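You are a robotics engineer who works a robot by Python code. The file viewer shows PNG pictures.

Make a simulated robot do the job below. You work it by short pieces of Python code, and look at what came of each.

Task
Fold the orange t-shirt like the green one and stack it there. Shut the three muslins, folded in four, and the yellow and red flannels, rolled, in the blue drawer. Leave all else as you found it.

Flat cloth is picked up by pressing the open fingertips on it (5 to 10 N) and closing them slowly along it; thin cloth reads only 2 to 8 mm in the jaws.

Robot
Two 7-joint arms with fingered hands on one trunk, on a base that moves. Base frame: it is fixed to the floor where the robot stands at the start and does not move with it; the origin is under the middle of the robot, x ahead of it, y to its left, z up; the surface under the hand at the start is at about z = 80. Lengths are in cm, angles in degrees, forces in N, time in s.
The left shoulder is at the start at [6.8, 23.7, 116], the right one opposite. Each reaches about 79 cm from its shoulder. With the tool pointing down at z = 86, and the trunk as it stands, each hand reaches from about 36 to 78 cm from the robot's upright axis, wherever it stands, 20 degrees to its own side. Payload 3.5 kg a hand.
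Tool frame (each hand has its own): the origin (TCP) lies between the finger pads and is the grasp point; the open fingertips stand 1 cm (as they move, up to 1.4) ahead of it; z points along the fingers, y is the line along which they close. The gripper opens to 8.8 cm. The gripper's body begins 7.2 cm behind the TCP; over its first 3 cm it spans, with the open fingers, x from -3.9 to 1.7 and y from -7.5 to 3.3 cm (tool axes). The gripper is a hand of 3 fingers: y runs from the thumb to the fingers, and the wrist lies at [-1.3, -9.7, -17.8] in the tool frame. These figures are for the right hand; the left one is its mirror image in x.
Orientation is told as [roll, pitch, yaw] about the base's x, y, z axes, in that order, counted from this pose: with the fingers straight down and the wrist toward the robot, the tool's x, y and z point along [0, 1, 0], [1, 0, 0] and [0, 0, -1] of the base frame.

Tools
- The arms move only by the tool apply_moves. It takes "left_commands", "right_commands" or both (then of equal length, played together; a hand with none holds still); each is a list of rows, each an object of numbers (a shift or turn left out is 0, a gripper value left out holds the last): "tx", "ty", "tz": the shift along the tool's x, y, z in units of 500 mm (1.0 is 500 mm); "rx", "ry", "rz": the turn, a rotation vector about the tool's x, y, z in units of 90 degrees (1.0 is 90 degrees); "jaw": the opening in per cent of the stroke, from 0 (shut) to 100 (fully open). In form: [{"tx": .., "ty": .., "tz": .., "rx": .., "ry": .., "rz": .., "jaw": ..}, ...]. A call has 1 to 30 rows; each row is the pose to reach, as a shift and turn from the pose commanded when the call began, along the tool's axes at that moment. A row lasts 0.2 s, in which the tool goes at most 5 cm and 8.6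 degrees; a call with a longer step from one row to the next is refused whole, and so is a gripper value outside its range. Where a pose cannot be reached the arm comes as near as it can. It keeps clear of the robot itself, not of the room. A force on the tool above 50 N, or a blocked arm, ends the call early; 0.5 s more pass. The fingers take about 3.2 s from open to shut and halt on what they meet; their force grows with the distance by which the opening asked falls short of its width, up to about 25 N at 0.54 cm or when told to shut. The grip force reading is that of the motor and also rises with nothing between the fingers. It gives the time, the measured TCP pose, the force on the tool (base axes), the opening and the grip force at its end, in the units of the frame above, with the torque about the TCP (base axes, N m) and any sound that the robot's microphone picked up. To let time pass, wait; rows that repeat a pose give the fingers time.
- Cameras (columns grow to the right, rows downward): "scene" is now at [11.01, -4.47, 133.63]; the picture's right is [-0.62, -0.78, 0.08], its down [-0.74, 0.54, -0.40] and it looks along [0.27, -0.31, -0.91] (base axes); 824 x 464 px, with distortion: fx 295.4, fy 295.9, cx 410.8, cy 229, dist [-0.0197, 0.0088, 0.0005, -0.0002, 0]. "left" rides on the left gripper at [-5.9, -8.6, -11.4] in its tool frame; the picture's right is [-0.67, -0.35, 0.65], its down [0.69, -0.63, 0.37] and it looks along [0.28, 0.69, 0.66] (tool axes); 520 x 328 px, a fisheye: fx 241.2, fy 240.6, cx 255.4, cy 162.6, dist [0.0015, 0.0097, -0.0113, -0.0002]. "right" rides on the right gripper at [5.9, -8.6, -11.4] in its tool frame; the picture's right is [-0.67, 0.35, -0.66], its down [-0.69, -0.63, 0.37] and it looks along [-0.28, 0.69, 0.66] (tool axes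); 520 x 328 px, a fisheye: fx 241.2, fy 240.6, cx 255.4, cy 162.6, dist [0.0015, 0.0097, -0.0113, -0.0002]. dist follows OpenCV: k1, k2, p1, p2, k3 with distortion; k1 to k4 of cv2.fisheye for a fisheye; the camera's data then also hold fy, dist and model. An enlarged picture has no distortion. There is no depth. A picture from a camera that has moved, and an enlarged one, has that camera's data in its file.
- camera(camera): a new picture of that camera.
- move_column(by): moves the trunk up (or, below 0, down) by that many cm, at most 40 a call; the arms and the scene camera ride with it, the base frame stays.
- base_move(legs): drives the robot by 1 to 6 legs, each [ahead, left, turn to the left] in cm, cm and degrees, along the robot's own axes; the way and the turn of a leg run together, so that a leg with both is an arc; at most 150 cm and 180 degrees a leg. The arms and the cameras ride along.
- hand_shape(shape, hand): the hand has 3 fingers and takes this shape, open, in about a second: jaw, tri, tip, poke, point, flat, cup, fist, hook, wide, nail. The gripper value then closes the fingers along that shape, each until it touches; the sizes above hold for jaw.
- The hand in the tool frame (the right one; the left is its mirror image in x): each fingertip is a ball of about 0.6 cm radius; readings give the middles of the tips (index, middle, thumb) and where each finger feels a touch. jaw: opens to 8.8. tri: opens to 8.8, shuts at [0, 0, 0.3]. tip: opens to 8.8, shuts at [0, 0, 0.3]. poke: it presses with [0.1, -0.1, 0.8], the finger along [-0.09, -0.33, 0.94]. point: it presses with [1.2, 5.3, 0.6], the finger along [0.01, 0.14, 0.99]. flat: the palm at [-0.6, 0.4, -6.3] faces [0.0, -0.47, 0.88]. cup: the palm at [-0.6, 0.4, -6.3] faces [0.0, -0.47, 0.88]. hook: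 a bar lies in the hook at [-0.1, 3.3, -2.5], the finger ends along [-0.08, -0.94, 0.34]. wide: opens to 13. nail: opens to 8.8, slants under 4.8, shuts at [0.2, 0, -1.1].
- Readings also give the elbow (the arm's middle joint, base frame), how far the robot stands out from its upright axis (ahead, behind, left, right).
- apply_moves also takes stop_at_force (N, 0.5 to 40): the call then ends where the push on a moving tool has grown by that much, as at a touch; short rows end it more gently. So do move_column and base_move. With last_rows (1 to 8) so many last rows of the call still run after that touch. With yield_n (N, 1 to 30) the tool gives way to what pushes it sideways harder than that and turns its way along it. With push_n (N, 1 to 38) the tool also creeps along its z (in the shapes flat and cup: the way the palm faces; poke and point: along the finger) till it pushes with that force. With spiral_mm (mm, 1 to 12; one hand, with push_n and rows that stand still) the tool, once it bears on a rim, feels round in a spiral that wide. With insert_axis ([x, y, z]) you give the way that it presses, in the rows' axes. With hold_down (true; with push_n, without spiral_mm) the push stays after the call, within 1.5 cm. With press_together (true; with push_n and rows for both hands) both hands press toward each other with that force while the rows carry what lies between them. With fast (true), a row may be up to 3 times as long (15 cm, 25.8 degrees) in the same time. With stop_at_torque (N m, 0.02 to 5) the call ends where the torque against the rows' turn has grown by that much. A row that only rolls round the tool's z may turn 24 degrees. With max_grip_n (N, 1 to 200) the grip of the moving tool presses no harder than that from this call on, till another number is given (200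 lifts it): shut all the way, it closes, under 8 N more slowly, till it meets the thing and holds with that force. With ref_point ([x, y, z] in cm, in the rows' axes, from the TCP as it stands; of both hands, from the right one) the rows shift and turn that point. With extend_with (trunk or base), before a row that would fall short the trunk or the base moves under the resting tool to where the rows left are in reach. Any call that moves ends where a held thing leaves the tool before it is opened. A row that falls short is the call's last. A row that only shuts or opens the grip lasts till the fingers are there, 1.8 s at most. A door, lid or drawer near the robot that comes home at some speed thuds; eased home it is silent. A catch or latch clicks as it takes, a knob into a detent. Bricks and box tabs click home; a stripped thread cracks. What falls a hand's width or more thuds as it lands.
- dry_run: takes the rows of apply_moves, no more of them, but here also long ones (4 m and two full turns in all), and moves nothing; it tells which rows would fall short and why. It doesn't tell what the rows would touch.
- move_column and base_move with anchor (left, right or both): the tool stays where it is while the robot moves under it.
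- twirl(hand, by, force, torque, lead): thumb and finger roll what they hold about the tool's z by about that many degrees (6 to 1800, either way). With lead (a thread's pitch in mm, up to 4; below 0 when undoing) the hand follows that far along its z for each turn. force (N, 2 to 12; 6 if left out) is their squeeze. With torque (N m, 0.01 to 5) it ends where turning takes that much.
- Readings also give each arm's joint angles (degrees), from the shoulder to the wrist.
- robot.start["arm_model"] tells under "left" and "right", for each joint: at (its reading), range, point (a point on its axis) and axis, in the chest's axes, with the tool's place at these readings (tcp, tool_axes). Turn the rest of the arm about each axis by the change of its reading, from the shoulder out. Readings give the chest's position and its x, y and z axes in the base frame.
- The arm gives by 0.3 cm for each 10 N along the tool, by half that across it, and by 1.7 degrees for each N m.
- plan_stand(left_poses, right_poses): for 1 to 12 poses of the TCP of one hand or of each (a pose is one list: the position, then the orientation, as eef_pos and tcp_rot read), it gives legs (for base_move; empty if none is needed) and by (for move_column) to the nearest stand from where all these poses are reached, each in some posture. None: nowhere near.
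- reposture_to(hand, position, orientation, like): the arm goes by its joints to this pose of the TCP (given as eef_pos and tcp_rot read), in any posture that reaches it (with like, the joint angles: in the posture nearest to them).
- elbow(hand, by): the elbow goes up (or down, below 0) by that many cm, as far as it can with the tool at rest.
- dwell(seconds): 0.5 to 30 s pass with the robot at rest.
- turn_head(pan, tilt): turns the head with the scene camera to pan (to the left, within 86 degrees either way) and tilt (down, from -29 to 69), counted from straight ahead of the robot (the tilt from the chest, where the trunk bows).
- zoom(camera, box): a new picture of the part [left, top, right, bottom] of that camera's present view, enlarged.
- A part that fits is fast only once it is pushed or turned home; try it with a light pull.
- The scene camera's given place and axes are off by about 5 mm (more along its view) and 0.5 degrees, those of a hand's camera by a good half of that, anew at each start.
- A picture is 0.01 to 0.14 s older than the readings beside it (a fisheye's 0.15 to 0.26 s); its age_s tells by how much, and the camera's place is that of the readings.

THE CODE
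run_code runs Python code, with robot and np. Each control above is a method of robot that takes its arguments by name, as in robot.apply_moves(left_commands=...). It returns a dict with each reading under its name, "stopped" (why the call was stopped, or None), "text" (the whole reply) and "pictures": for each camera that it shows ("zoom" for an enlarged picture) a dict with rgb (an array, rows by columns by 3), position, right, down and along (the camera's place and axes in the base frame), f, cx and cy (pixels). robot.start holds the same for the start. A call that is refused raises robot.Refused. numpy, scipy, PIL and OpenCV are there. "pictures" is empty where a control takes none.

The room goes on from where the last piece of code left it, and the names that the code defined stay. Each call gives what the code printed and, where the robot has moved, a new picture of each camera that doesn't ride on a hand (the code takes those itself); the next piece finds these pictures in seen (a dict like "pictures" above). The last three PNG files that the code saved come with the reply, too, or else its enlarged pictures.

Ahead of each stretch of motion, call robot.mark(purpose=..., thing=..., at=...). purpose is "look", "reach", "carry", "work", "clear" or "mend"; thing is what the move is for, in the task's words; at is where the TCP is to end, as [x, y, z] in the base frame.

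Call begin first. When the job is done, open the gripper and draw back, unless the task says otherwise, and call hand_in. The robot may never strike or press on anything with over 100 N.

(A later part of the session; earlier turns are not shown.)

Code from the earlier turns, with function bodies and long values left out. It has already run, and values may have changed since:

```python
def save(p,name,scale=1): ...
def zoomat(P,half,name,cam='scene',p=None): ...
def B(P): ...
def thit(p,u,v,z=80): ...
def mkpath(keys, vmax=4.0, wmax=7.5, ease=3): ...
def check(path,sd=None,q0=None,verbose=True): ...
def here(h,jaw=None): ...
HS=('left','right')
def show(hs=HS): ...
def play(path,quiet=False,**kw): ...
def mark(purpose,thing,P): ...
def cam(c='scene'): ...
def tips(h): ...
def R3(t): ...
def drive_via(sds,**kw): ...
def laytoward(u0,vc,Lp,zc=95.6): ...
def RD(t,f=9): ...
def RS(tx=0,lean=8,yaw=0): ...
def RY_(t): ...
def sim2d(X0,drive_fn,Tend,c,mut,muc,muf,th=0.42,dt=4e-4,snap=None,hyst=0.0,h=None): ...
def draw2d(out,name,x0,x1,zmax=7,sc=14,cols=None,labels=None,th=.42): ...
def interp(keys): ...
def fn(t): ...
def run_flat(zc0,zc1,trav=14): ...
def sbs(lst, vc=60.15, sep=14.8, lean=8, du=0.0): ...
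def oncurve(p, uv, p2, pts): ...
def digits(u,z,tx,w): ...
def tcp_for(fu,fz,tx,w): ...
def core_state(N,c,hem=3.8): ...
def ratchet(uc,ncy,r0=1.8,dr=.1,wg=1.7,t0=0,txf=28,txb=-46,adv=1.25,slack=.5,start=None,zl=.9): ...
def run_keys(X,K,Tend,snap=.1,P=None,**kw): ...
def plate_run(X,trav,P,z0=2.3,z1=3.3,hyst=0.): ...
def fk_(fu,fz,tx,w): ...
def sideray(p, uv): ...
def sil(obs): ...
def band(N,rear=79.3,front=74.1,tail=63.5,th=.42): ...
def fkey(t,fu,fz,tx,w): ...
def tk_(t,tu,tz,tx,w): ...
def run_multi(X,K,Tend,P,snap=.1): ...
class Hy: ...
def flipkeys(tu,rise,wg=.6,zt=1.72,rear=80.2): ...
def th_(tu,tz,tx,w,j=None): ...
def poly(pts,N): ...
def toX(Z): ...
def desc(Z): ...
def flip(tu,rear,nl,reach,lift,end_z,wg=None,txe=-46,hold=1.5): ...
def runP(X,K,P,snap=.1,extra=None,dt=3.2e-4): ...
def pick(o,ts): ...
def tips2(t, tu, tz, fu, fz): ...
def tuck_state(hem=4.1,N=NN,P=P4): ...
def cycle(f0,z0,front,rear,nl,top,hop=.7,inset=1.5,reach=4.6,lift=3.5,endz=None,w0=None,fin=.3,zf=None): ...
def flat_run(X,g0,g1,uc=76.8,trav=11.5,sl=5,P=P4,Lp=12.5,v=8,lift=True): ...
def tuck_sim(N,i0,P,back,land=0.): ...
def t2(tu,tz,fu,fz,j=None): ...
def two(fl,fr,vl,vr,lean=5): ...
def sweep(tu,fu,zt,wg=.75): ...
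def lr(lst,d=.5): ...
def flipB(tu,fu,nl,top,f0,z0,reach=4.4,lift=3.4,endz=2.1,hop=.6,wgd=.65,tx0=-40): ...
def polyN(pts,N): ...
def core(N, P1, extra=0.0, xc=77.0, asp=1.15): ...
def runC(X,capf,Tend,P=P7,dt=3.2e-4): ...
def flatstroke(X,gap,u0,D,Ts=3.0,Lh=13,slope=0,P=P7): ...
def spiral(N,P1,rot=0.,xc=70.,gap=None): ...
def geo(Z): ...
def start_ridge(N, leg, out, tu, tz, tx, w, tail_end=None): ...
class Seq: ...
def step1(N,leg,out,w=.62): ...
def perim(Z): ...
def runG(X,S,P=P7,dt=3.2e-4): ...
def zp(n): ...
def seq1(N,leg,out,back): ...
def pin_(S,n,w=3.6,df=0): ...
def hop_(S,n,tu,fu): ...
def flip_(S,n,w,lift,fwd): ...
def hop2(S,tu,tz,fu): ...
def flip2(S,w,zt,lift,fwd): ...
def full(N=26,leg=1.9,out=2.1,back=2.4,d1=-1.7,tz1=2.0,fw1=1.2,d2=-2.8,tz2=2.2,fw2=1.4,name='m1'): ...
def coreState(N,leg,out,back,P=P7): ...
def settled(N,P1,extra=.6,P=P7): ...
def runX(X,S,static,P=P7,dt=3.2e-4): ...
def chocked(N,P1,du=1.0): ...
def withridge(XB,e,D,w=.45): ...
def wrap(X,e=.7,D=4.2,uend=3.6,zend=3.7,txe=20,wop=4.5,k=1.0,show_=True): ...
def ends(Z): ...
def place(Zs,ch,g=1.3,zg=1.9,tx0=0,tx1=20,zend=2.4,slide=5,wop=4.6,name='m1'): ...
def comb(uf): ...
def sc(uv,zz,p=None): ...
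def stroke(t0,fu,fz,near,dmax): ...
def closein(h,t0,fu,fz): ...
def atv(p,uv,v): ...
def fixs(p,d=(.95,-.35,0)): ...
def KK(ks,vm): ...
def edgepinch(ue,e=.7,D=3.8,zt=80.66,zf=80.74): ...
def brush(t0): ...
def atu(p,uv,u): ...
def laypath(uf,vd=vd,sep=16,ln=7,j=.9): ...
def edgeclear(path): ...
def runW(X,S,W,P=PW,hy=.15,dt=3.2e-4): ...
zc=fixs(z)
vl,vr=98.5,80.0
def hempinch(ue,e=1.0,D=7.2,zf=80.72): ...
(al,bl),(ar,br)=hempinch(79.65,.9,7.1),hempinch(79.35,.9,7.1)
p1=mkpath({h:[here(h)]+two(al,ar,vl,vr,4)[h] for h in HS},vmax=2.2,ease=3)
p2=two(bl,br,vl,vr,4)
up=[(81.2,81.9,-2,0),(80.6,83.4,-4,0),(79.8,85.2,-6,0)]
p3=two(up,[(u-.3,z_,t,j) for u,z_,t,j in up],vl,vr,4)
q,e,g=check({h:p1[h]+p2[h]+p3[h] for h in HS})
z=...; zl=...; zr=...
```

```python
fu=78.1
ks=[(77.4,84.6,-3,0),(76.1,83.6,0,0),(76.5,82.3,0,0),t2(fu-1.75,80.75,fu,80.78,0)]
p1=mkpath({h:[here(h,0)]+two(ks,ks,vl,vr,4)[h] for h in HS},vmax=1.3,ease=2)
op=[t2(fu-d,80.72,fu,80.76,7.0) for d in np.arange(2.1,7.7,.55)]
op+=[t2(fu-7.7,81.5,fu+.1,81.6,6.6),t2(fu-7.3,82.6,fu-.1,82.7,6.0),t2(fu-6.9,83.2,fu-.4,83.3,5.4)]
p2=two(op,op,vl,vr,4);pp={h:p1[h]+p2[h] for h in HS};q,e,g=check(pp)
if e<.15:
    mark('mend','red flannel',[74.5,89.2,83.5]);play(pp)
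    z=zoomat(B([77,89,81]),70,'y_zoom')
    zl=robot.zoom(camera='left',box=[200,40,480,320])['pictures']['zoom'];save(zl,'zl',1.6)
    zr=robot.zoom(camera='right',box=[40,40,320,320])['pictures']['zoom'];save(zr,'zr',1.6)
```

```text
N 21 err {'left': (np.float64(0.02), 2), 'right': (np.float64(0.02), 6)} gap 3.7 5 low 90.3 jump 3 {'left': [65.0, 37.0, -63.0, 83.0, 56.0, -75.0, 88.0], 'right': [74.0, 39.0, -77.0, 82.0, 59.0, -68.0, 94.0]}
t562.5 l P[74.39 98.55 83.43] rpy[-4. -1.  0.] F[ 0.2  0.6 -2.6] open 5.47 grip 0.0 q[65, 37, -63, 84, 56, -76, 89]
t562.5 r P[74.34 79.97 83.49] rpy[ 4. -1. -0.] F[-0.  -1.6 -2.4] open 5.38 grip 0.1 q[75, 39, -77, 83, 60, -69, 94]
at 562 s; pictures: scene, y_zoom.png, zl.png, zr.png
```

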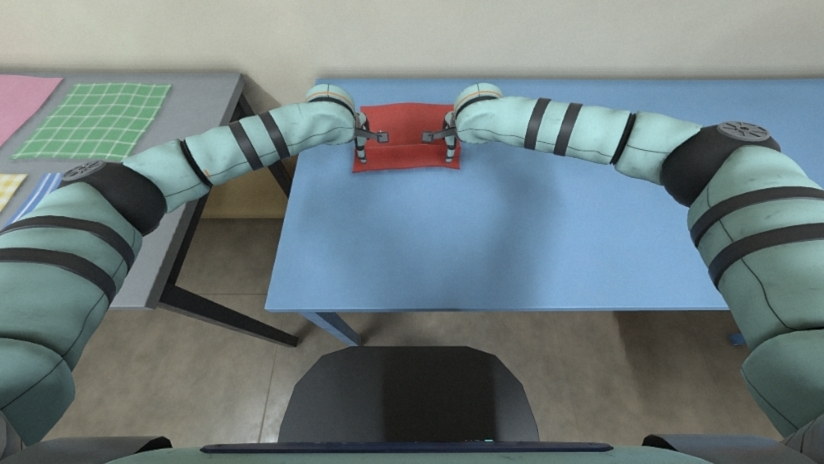

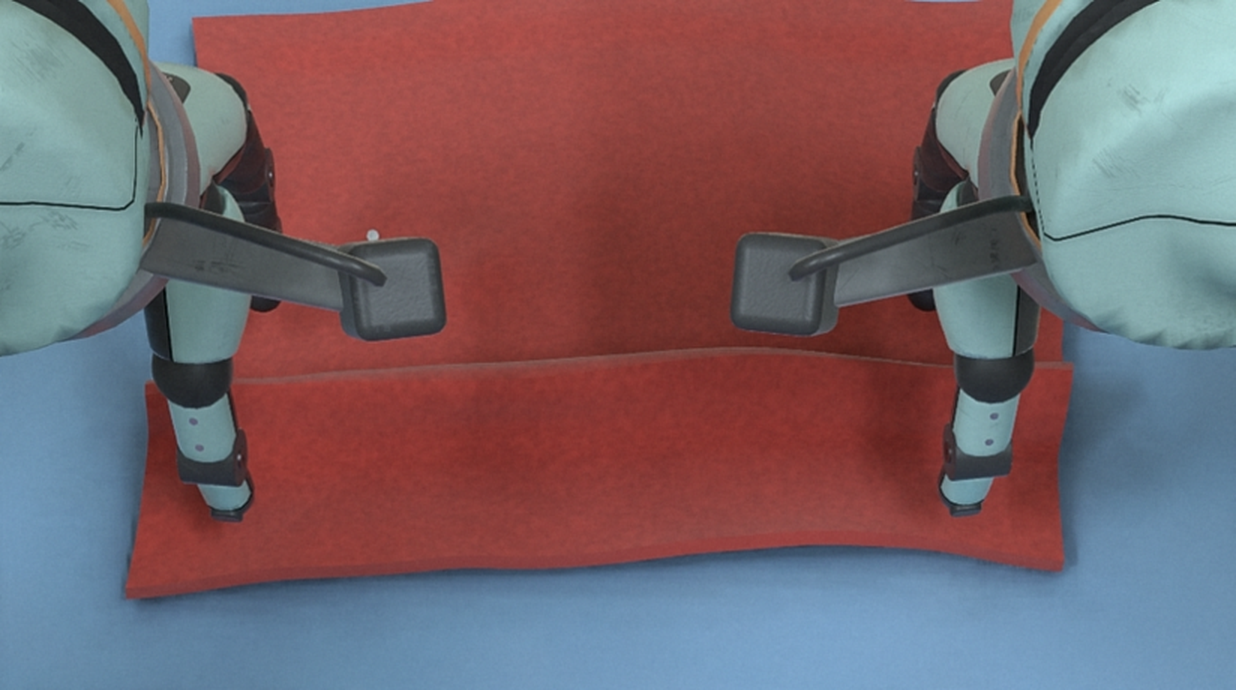

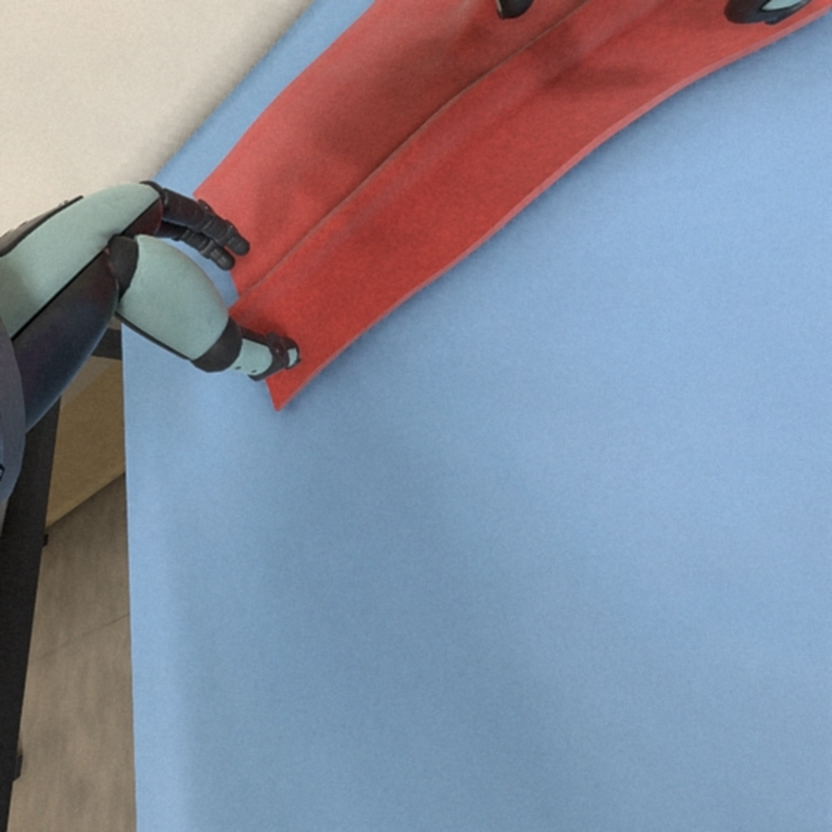

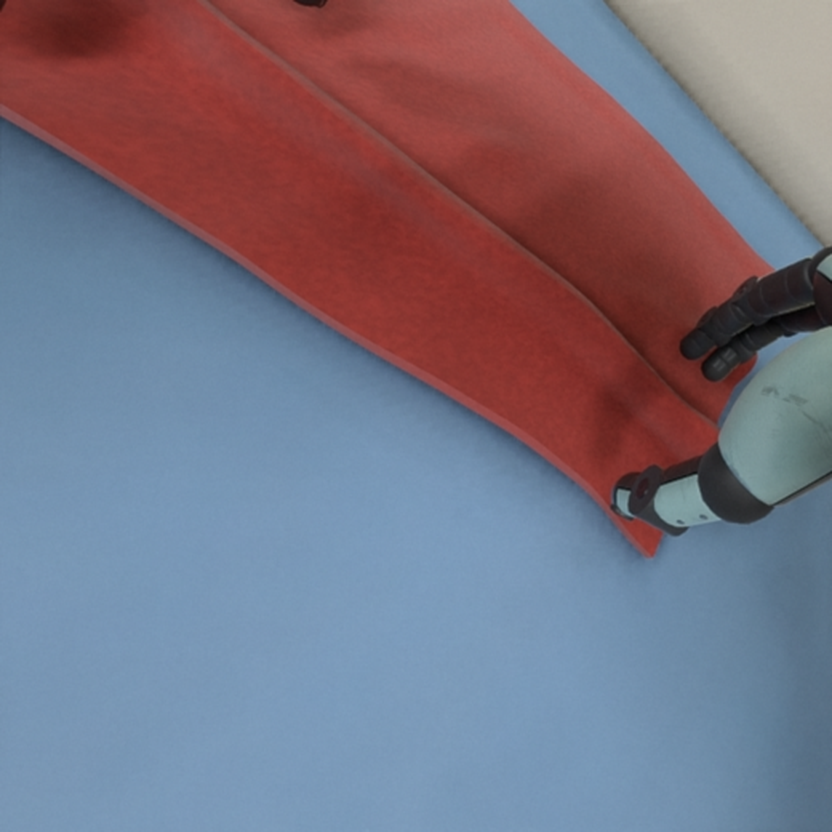

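```python
zc=fixs(z)
print('edge S',[np.round(thit(zc,a/1.5,b/1.5,80.05),1) for a,b in ((127,599),(230,586),(560,569),(830,547),(960,555),(1063,571))])
print('edge L',[np.round(thit(zl,a/1.6,b/1.6,80.05),1) for a,b in ((277,411),(330,362),(480,247),(680,92))],'R',[np.round(thit(zr,a/1.6,b/1.6,80.05),1) for a,b in ((652,559),(600,503),(330,328),(100,178))])
rL=np.array([(232,305),(300,243),(380,168),(440,110),(540,38)])/1.6;rR=np.array([(210,3),(320,92),(450,195),(580,293),(660,375),(717,425)])/1.6
for uv in ((250,381),(450,365),(740,349),(940,365)): print('ridge',oncurve(zc,np.array(uv)/1.5,zl,rL),oncurve(zc,np.array(uv)/1.5,zr,rR))
print('far',[np.round(thit(zc,a/1.5,b/1.5,80.4),1) for a,b in ((193,18),(400,4),(1000,3))])
za=zoomat(B([76,77.5,81]),16,'ya');zb=zoomat(B([75,100.5,81]),16,'yb')
```

```text
edge S [array([ 70.2, 101.5,  80. ]), array([70.6, 98.9, 80. ]), array([71.1, 90.2, 80. ]), array([71.8, 83.1, 80. ]), array([71.5, 79.6, 80. ]), array([70.9, 77. , 80. ])]
edge L [array([ 69.6, 101.7,  80. ]), array([70.1, 97.7, 80. ]), array([70.5, 89. , 80. ]), array([70.9, 80.2, 80. ])] R [array([71.2, 76.4, 80. ]), array([71.7, 79.5, 80. ]), array([71.2, 90.1, 80. ]), array([70.9, 96.4, 80. ])]
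ridge (array([74.4, 98.1, 83.5]), np.float64(0.5)) (array([80.9, 99.4, 76.6]), np.float64(0.2))
ridge (array([73.4, 92.8, 85.1]), np.float64(0.3)) (array([78.9, 93.4, 79.3]), np.float64(0.2))
ridge (array([71.8, 85.7, 87.4]), np.float64(3.2)) (array([83.2, 85. , 75.3]), np.float64(0.6))
ridge (array([85.3, 78.5, 72.3]), np.float64(5.2)) (array([82.6, 79. , 75.2]), np.float64(0.1))
far [array([ 91.6, 101.3,  80.4]), array([92.1, 95.1, 80.4]), array([92.1, 77.1, 80.4])]
at 562 s; pictures: ya.png, yb.png
```

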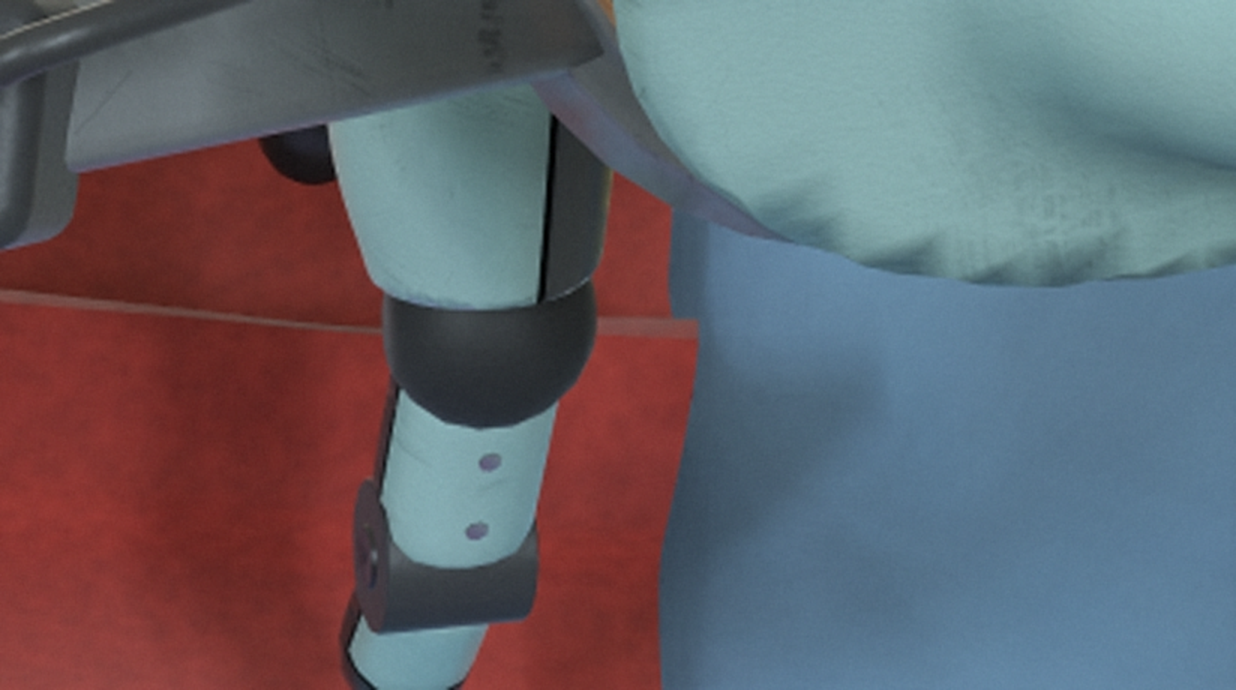

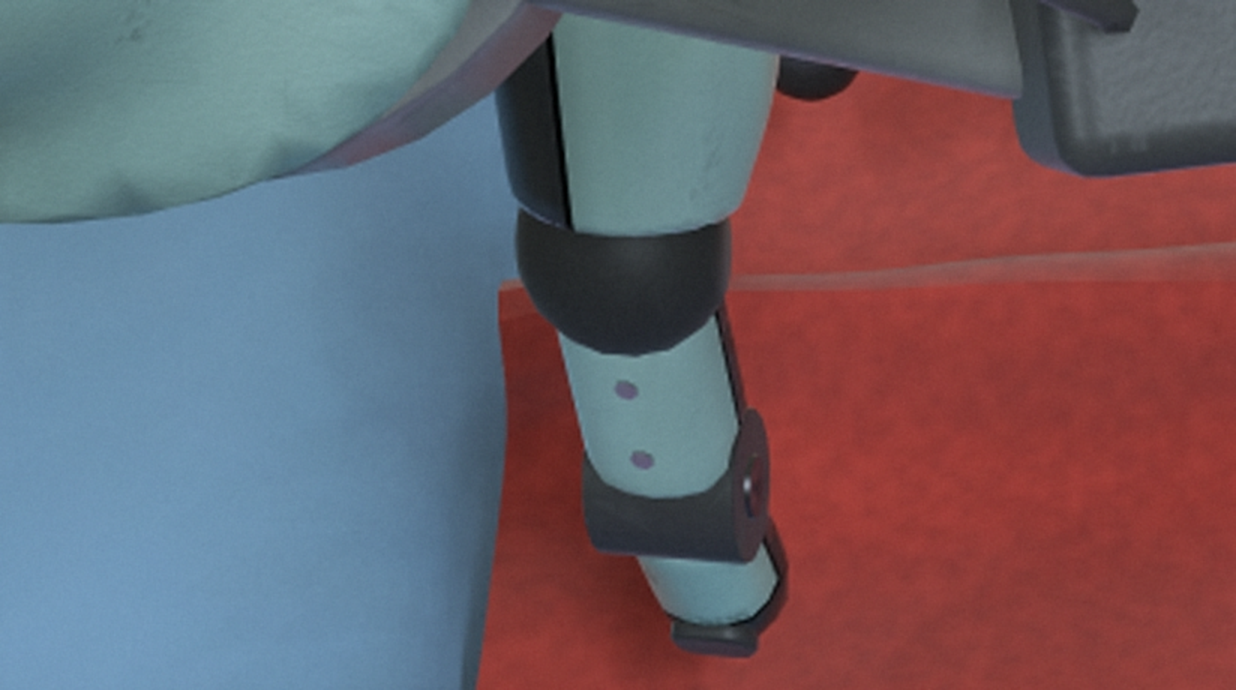

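```python
def smooth(h,t0,fu,n=9):
    tp=tips(h);a=np.array([tp[2,0],tp[2,2],tp[:2,0].mean(),tp[:2,2].mean()]);out=[]
    for s,dz in zip((.3,.6,.85,1,1),(0,0,.15,.55,1)):
        out.append(t2(a[0]+(t0-a[0])*s,a[1]+(80.74-a[1])*dz,a[2]+(fu-a[2])*s,a[3]+(80.76-a[3])*dz))
    for d in np.linspace(fu-t0,fu-t0+4.6,n+1)[1:]: out.append(t2(fu-d,80.74,fu,80.76))
    d=fu-t0+4.6;tu=fu-d
    for k,zz in enumerate((81.5,82.3,82.9,83.2,83.2,83.2,83.2,83.2),1): out.append(t2(tu-.08*k,zz,tu-.08*k+d-.55*k,zz+.05))
    return out
fl,fr=smooth('left',73.7,78.4),smooth('right',74.4,79.1);print(np.round(fl,1).tolist())
p=two(fl,fr,vl,vr,4);q,e,g=check(p)
if e<.15:
    mark('mend','red flannel',[71.2,89.2,83.5]);play(p)
    z=zoomat(B([75,89,81]),75,'y_zoom')
    zl=robot.zoom(camera='left',box=[200,40,480,320])['pictures']['zoom'];save(zl,'zl',1.6)
    zr=robot.zoom(camera='right',box=[40,40,320,320])['pictures']['zoom'];save(zr,'zr',1.6)
```

```text
[[74.9, 83.3, 0.3, 4.8], [75.4, 83.3, 0.4, 4.3], [75.8, 83.0, 0.3, 3.8], [76.1, 82.0, 0.1, 3.5], [76.0, 81.0, -0.2, 3.5], [75.8, 81.0, -0.2, 4.0], [75.5, 80.9, -0.2, 4.5], [75.3, 80.9, -0.2, 5.0], [75.0, 80.9, -0.2, 5.5], [74.8, 80.9, -0.2, 6.1], [74.5, 80.9, -0.1, 6.6], [74.3, 80.9, -0.1, 7.1], [74.0, 80.9, -0.1, 7.6], [73.7, 80.9, -0.1, 8.1], [73.4, 81.7, -0.3, 7.6], [73.0, 82.5, -0.3, 7.0], [72.7, 83.1, -0.4, 6.5], [72.3, 83.4, -0.4, 5.9], [72.0, 83.4, -0.4, 5.4], [71.6, 83.4, -0.5, 4.8], [71.3, 83.4, -0.5, 4.3], [70.9, 83.4, -0.6, 3.7]]
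N 22 err {'left': (np.float64(0.02), 1), 'right': (np.float64(0.02), 15)} gap 3.7 0 low 90.3 jump 4 {'left': [63.0, 40.0, -63.0, 93.0, 56.0, -80.0, 94.0], 'right': [73.0, 41.0, -77.0, 90.0, 58.0, -72.0, 99.0]}
t567.3 l P[70.89 98.55 83.42] rpy[-4. -0. -0.] F[ 1.2  1.  -1. ] open 3.98 grip 3.2 q[63, 41, -63, 94, 56, -80, 94]
t567.3 r P[71.64 79.99 83.42] rpy[ 4. -1.  0.] F[ 2.5 -0.7 -2.3] open 3.95 grip 5.8 q[73, 41, -77, 91, 58, -72, 100]
at 567 s; pictures: scene, y_zoom.png, zl.png, zr.png
```

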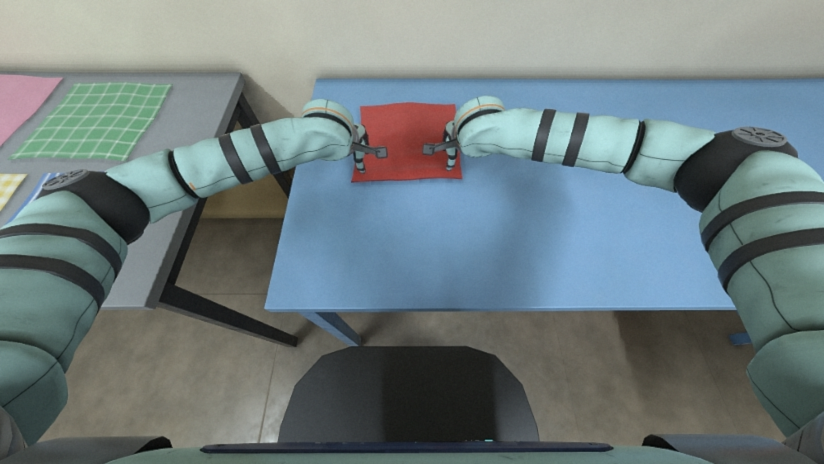

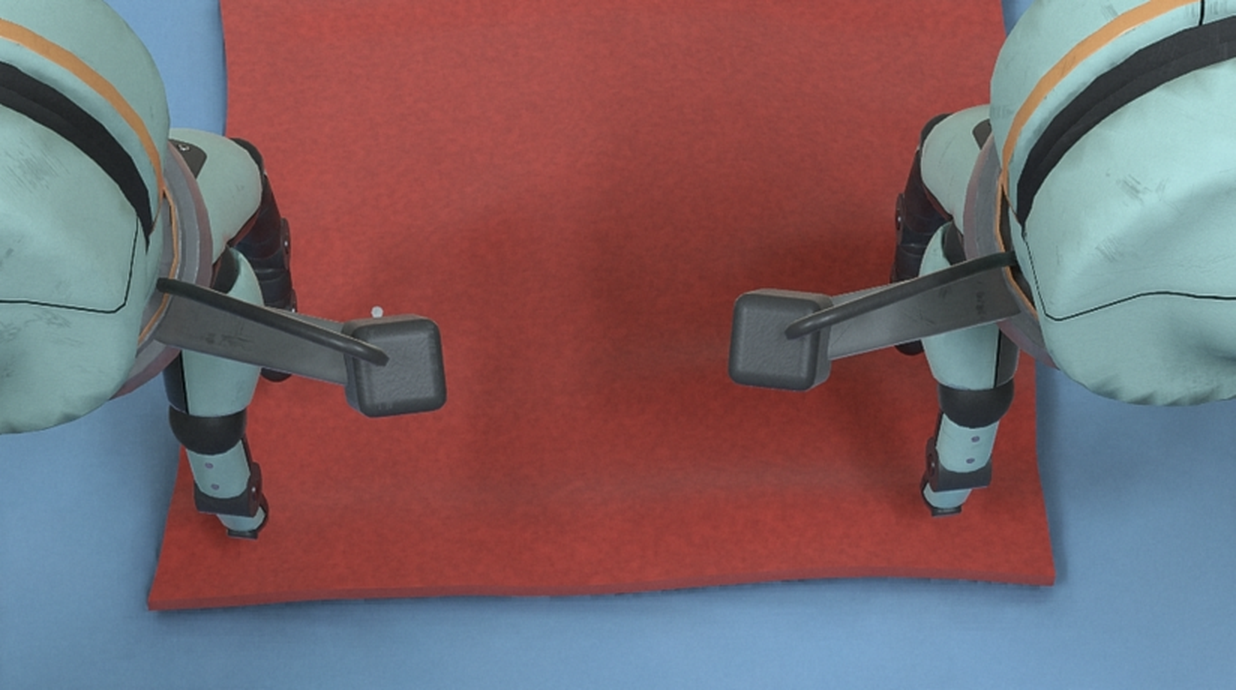

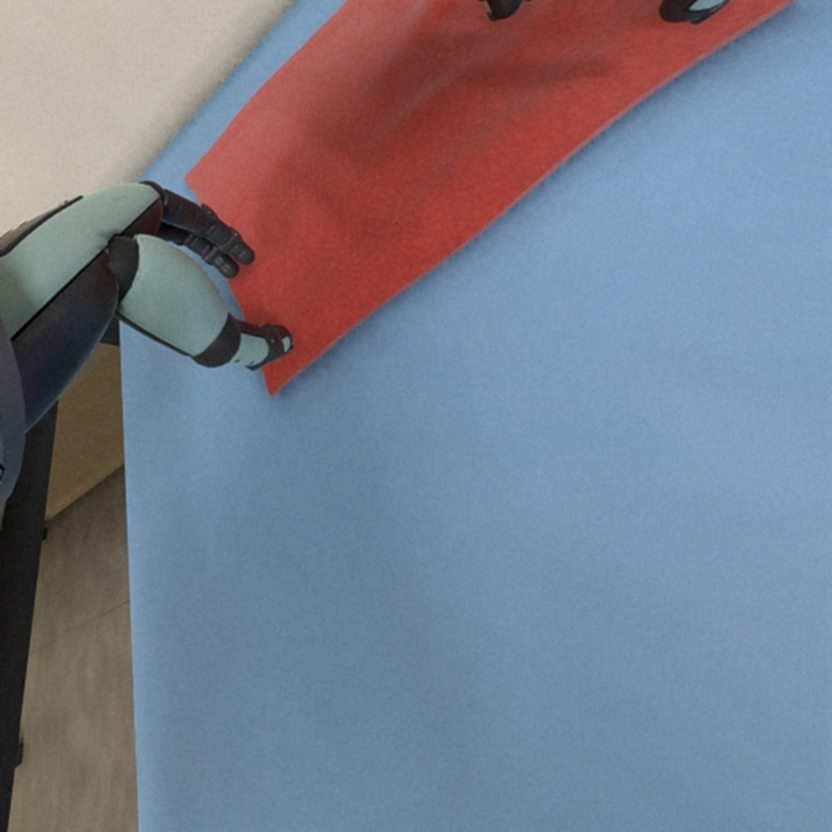

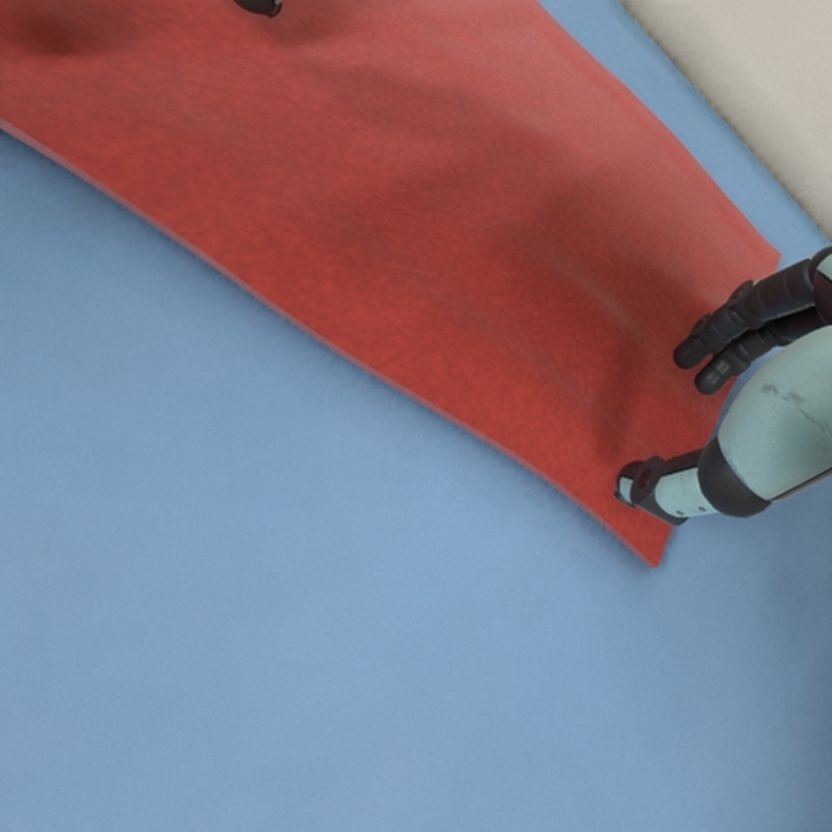

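```python
zc=fixs(z)
print('edge S',[np.round(thit(zc,a/1.5,b/1.5,80.05),1) for a,b in ((149,610),(245,605),(600,595),(945,581),(1054,584))])
eL=[thit(zl,a/1.6,b/1.6,80.05) for a,b in ((272,397),(305,369),(330,348))];eR=[thit(zr,a/1.6,b/1.6,80.05) for a,b in ((657,569),(615,531),(580,503))];print(np.round(eL,1),np.round(eR,1))
ul=(thit(zc,245/1.5,605/1.5,80.05)[0]+eL[1][0])/2;ur=(thit(zc,945/1.5,581/1.5,80.05)[0]+eR[1][0])/2;print(ul,ur)
vl,vr=98.6,79.8
def pin2(ue,H=4.25,D=4.7):
    m=ue+H;pre=[t2(m-D/2,82.3,m+D/2,82.35),t2(m-D/2,81.3,m+D/2,81.36),t2(m-D/2,80.66,m+D/2,80.73)]
    cl=[t2(m-d/2,80.70,m+d/2,80.75) for d in np.linspace(D,1.8,8)[1:]]
    u,z_,tx,w=cl[-1];cl[-1]=(u,z_,tx,.2);return pre+cl+[(u,z_,tx,0)]*2+[(u,81.9,-2,0),(u-.3,83.4,-4,0),(u-.8,85.2,-6,0)]
p=two(pin2(ul),pin2(ur),vl,vr,4);q,e,g=check(p)
if e<.15 and 66<ul<69 and 66.5<ur<69.5:
    mark('reach','red flannel',[ul+3.8,89.2,85.2]);play(p,max_grip_n=13)
    z=zoomat(B([73,89,82]),70,'y_zoom')
    zl=robot.zoom(camera='left',box=[200,40,480,320])['pictures']['zoom'];save(zl,'zl',1.6)
    zr=robot.zoom(camera='right',box=[40,40,320,320])['pictures']['zoom'];save(zr,'zr',1.6)
```

```text
edge S [array([ 67.4, 101.5,  80. ]), array([67.6, 98.9, 80.1]), array([67.9, 89.2, 80. ]), array([68.3, 79.6, 80. ]), array([68.1, 76.6, 80. ])]
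[[ 66.8 101.7  80. ]
 [ 67.   99.2  80. ]
 [ 67.1  97.4  80. ]] [[68.3 76.1 80. ]
 [68.5 78.4 80. ]
 [68.6 80.2 80. ]]
67.29441331059927 68.38804941586025
N 15 err {'left': (np.float64(0.01), 2), 'right': (np.float64(0.01), 2)} gap 4.1 2 low 90.3 jump 4 {'left': [62.0, 42.0, -63.0, 98.0, 50.0, -82.0, 98.0], 'right': [73.0, 43.0, -76.0, 95.0, 52.0, -74.0, 104.0]}
t570.9 l P[70.74 98.53 85.21] rpy[-4. -6.  0.] F[ 0.5  1.  -1.2] open 0.95 grip 13.2 q[61, 42, -62, 99, 50, -82, 98]
t570.9 r P[71.8  79.8  85.23] rpy[ 4. -6. -0.] F[ 1.  -0.9 -1.1] open 0.7 grip 12.6 q[73, 43, -76, 95, 53, -74, 105]
at 572 s; pictures: scene, y_zoom.png, zl.png, zr.png
```

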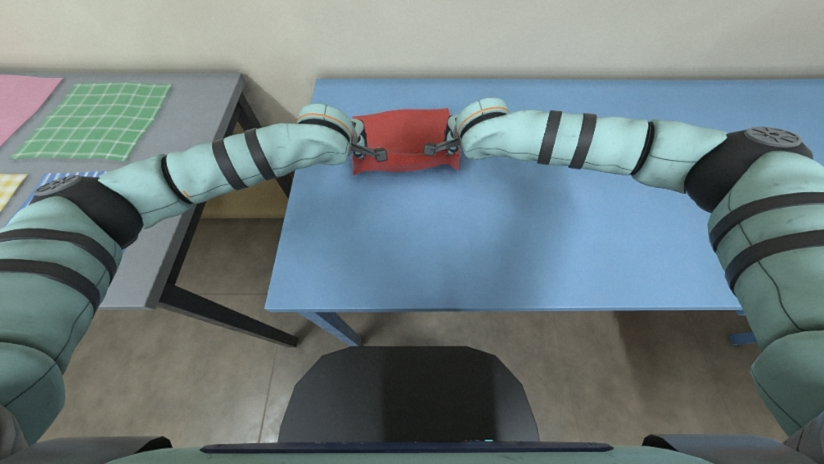

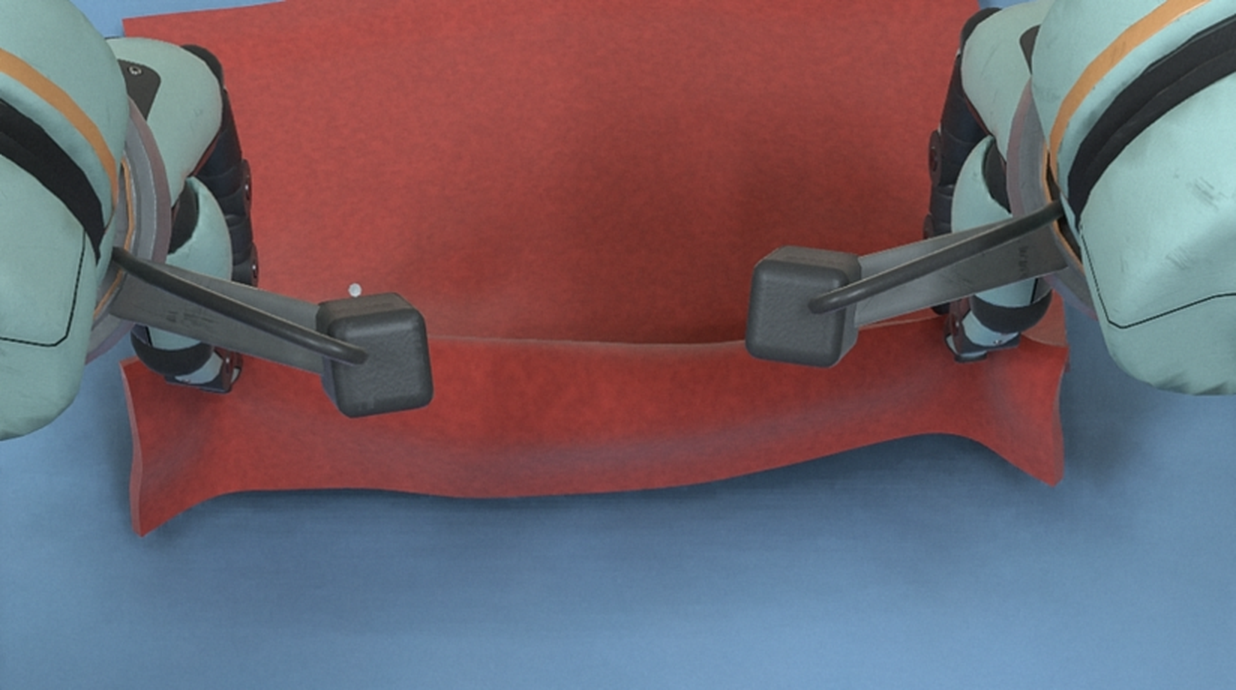

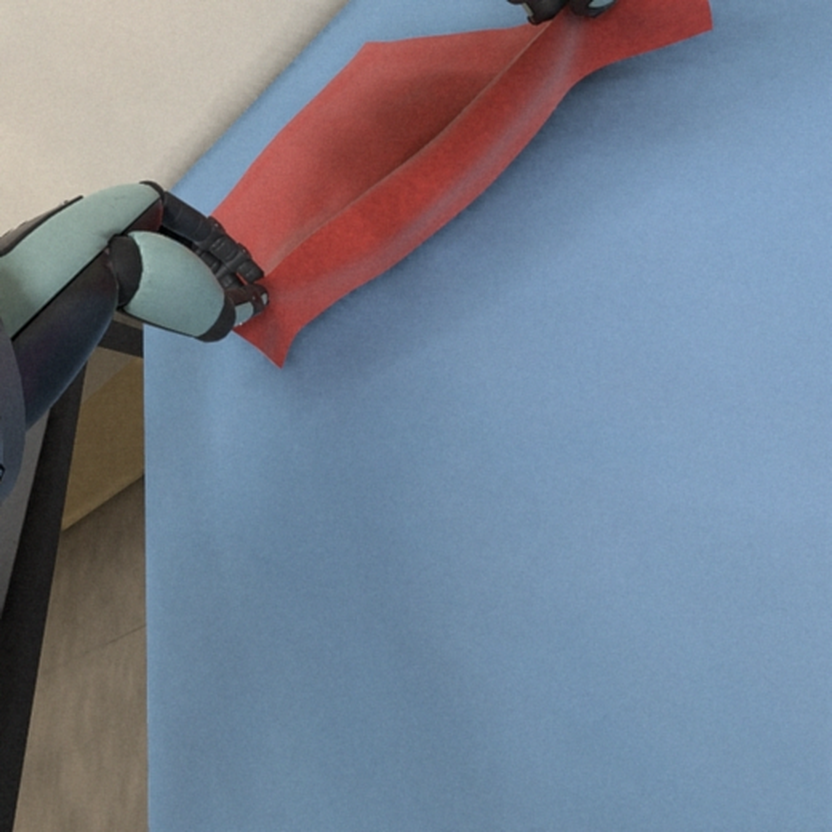

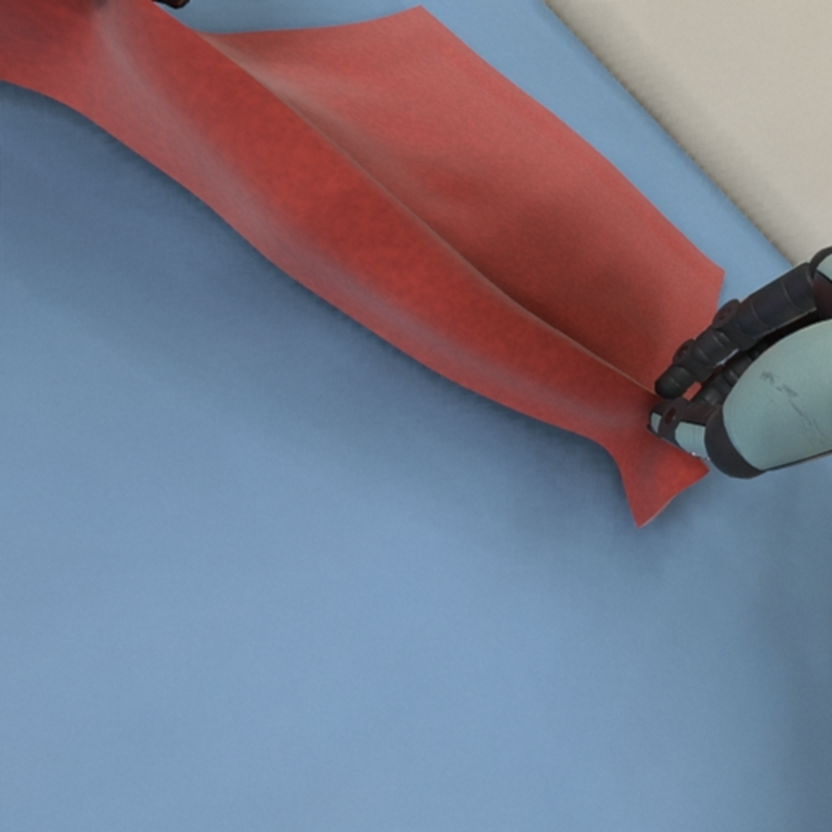

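```python
ks=[(68.5,91,-10,0),(64.5,98.5,-17,0),(61.7,103.2,-22,0)]
K=two([(u-.25,z_,t,j) for u,z_,t,j in ks[:2]]+ks[2:],[(u+.25,z_,t,j) for u,z_,t,j in ks[:2]]+ks[2:],98.65,79.7,4)
p=mkpath({h:[here(h,0)]+K[h] for h in HS},vmax=2.4,ease=3);q,e,g=check(p)
if e<.2:
    mark('work','red flannel',[61.7,89.2,103.2]);play(p)
    z=zoomat(B([62,89,94]),120,'y_zoom')
    pl=cam('left');pr=cam('right');save(pl,'y_left',2);save(pr,'y_right',2)
```

```text
N 11 err {'left': (np.float64(0.01), 0), 'right': (np.float64(0.01), 8)} gap 4.0 0 low 94.3 jump 5 {'left': [69.0, 51.0, -53.0, 135.0, 66.0, -120.0, 124.0], 'right': [83.0, 57.0, -69.0, 135.0, 65.0, -110.0, 131.0]}
t574.3 l P[ 61.72  98.71 103.23] rpy[ -4. -22.  -0.] F[1.8 0.5 0.4] open 0.95 grip 13.1 q[70, 53, -54, 136, 66, -119, 124]
t574.3 r P[ 61.74  79.7  103.21] rpy[  4. -22.   0.] F[ 0.6 -0.9 -2. ] open 0.55 grip 13.1 q[83, 57, -68, 135, 66, -110, 131]
at 576 s; pictures: scene, y_zoom.png, y_left.png, y_right.png
```

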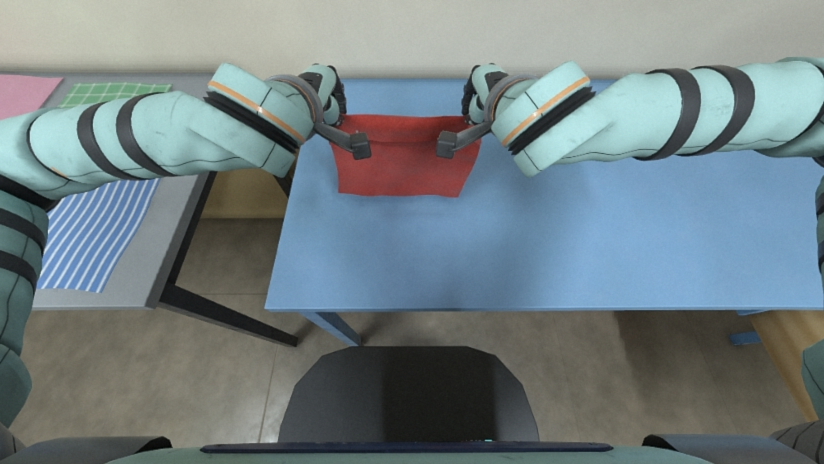

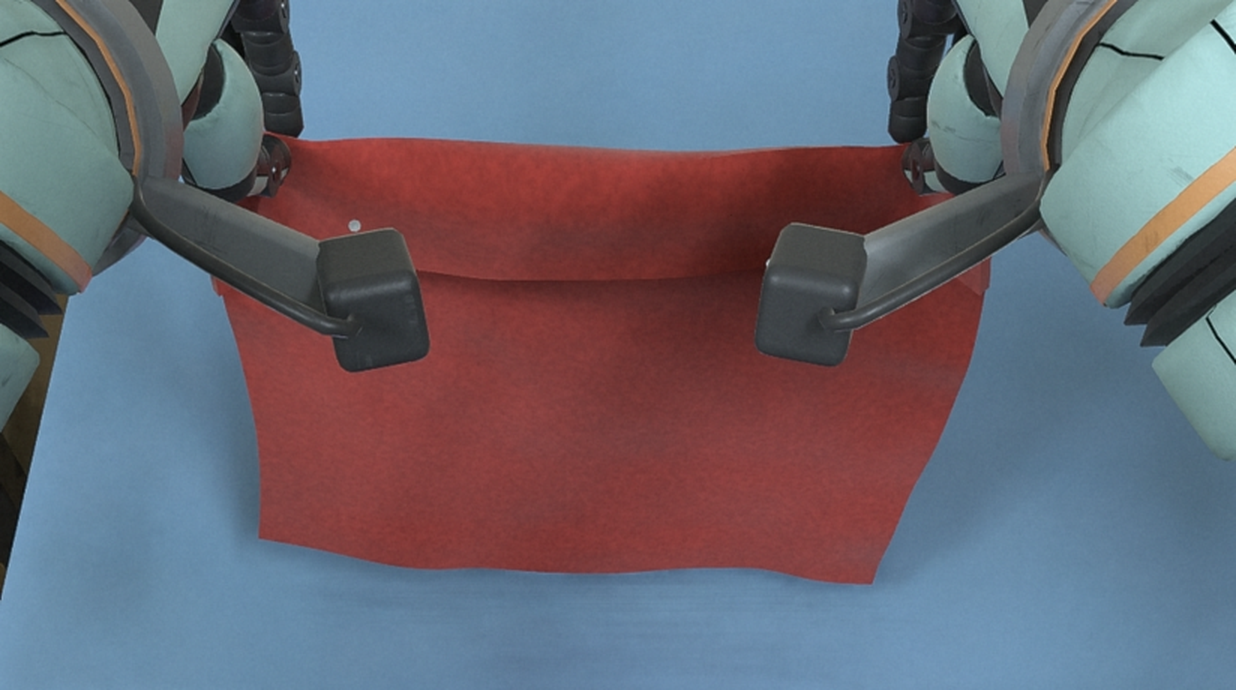

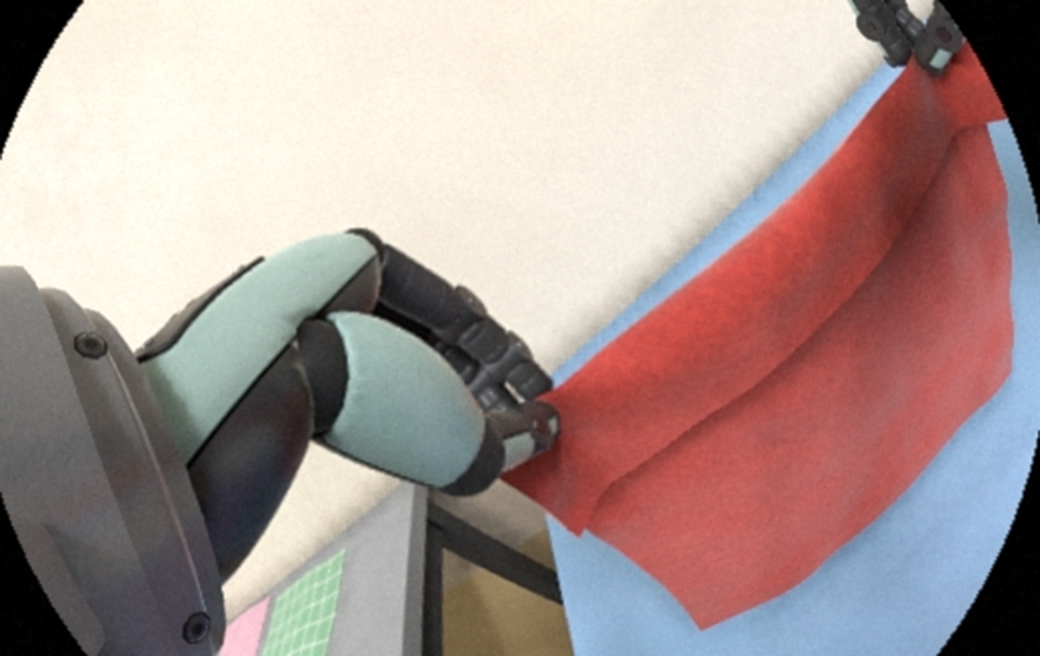

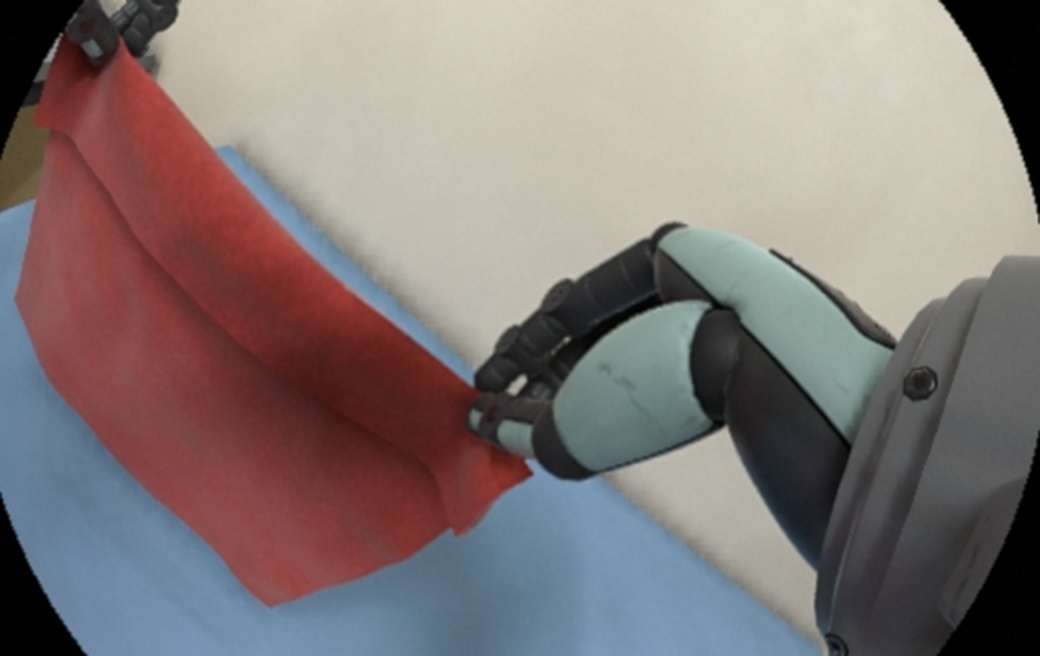

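```python
vc=89.2
ks=[(62.2,100.9,-26,18.95,4),(65.8,97.6,-32,19.0,3),(71.2,92.8,-39,19.05,2),(76.4,88.2,-43,19.1,2),(80.2,85.4,-45,19.1,2)]
K={h:[here(h,0)]+[(np.array([u,vc+(sp/2 if h=='left' else -sp/2),z_]),RS(tx,ln)[h],0) for u,z_,tx,sp,ln in ks] for h in HS}
p=mkpath(K,vmax=2.0,ease=3);q,e,g=check(p)
if e<.2 and g>1:
    mark('work','red flannel',[80.2,vc,85.4]);play(p)
    z=zoomat(B([76,vc,82]),75,'y_zoom')
    zl=robot.zoom(camera='left',box=[200,0,520,328])['pictures']['zoom'];save(zl,'zl',1.6)
    zr=robot.zoom(camera='right',box=[0,0,320,328])['pictures']['zoom'];save(zr,'zr',1.6)
```

```text
N 16 err {'left': (np.float64(0.01), 2), 'right': (np.float64(0.0), 2)} gap 3.5 8 low 85.2 jump 9 {'left': [65.0, 35.0, -80.0, 80.0, -7.0, -70.0, 131.0], 'right': [72.0, 34.0, -91.0, 78.0, -1.0, -73.0, 140.0]}
t580.1 l P[80.16 98.75 85.42] rpy[ -2. -45.   0.] F[0.7 0.1 0.6] open 0.95 grip 12.5 q[64, 35, -80, 81, -7, -70, 131]
t580.1 r P[80.22 79.58 85.41] rpy[  2. -45.  -0.] F[-0.7 -0.  -1.4] open 0.4 grip 13.2 q[72, 34, -92, 79, 0, -74, 141]
at 580 s; pictures: scene, y_zoom.png, zl.png, zr.png
```

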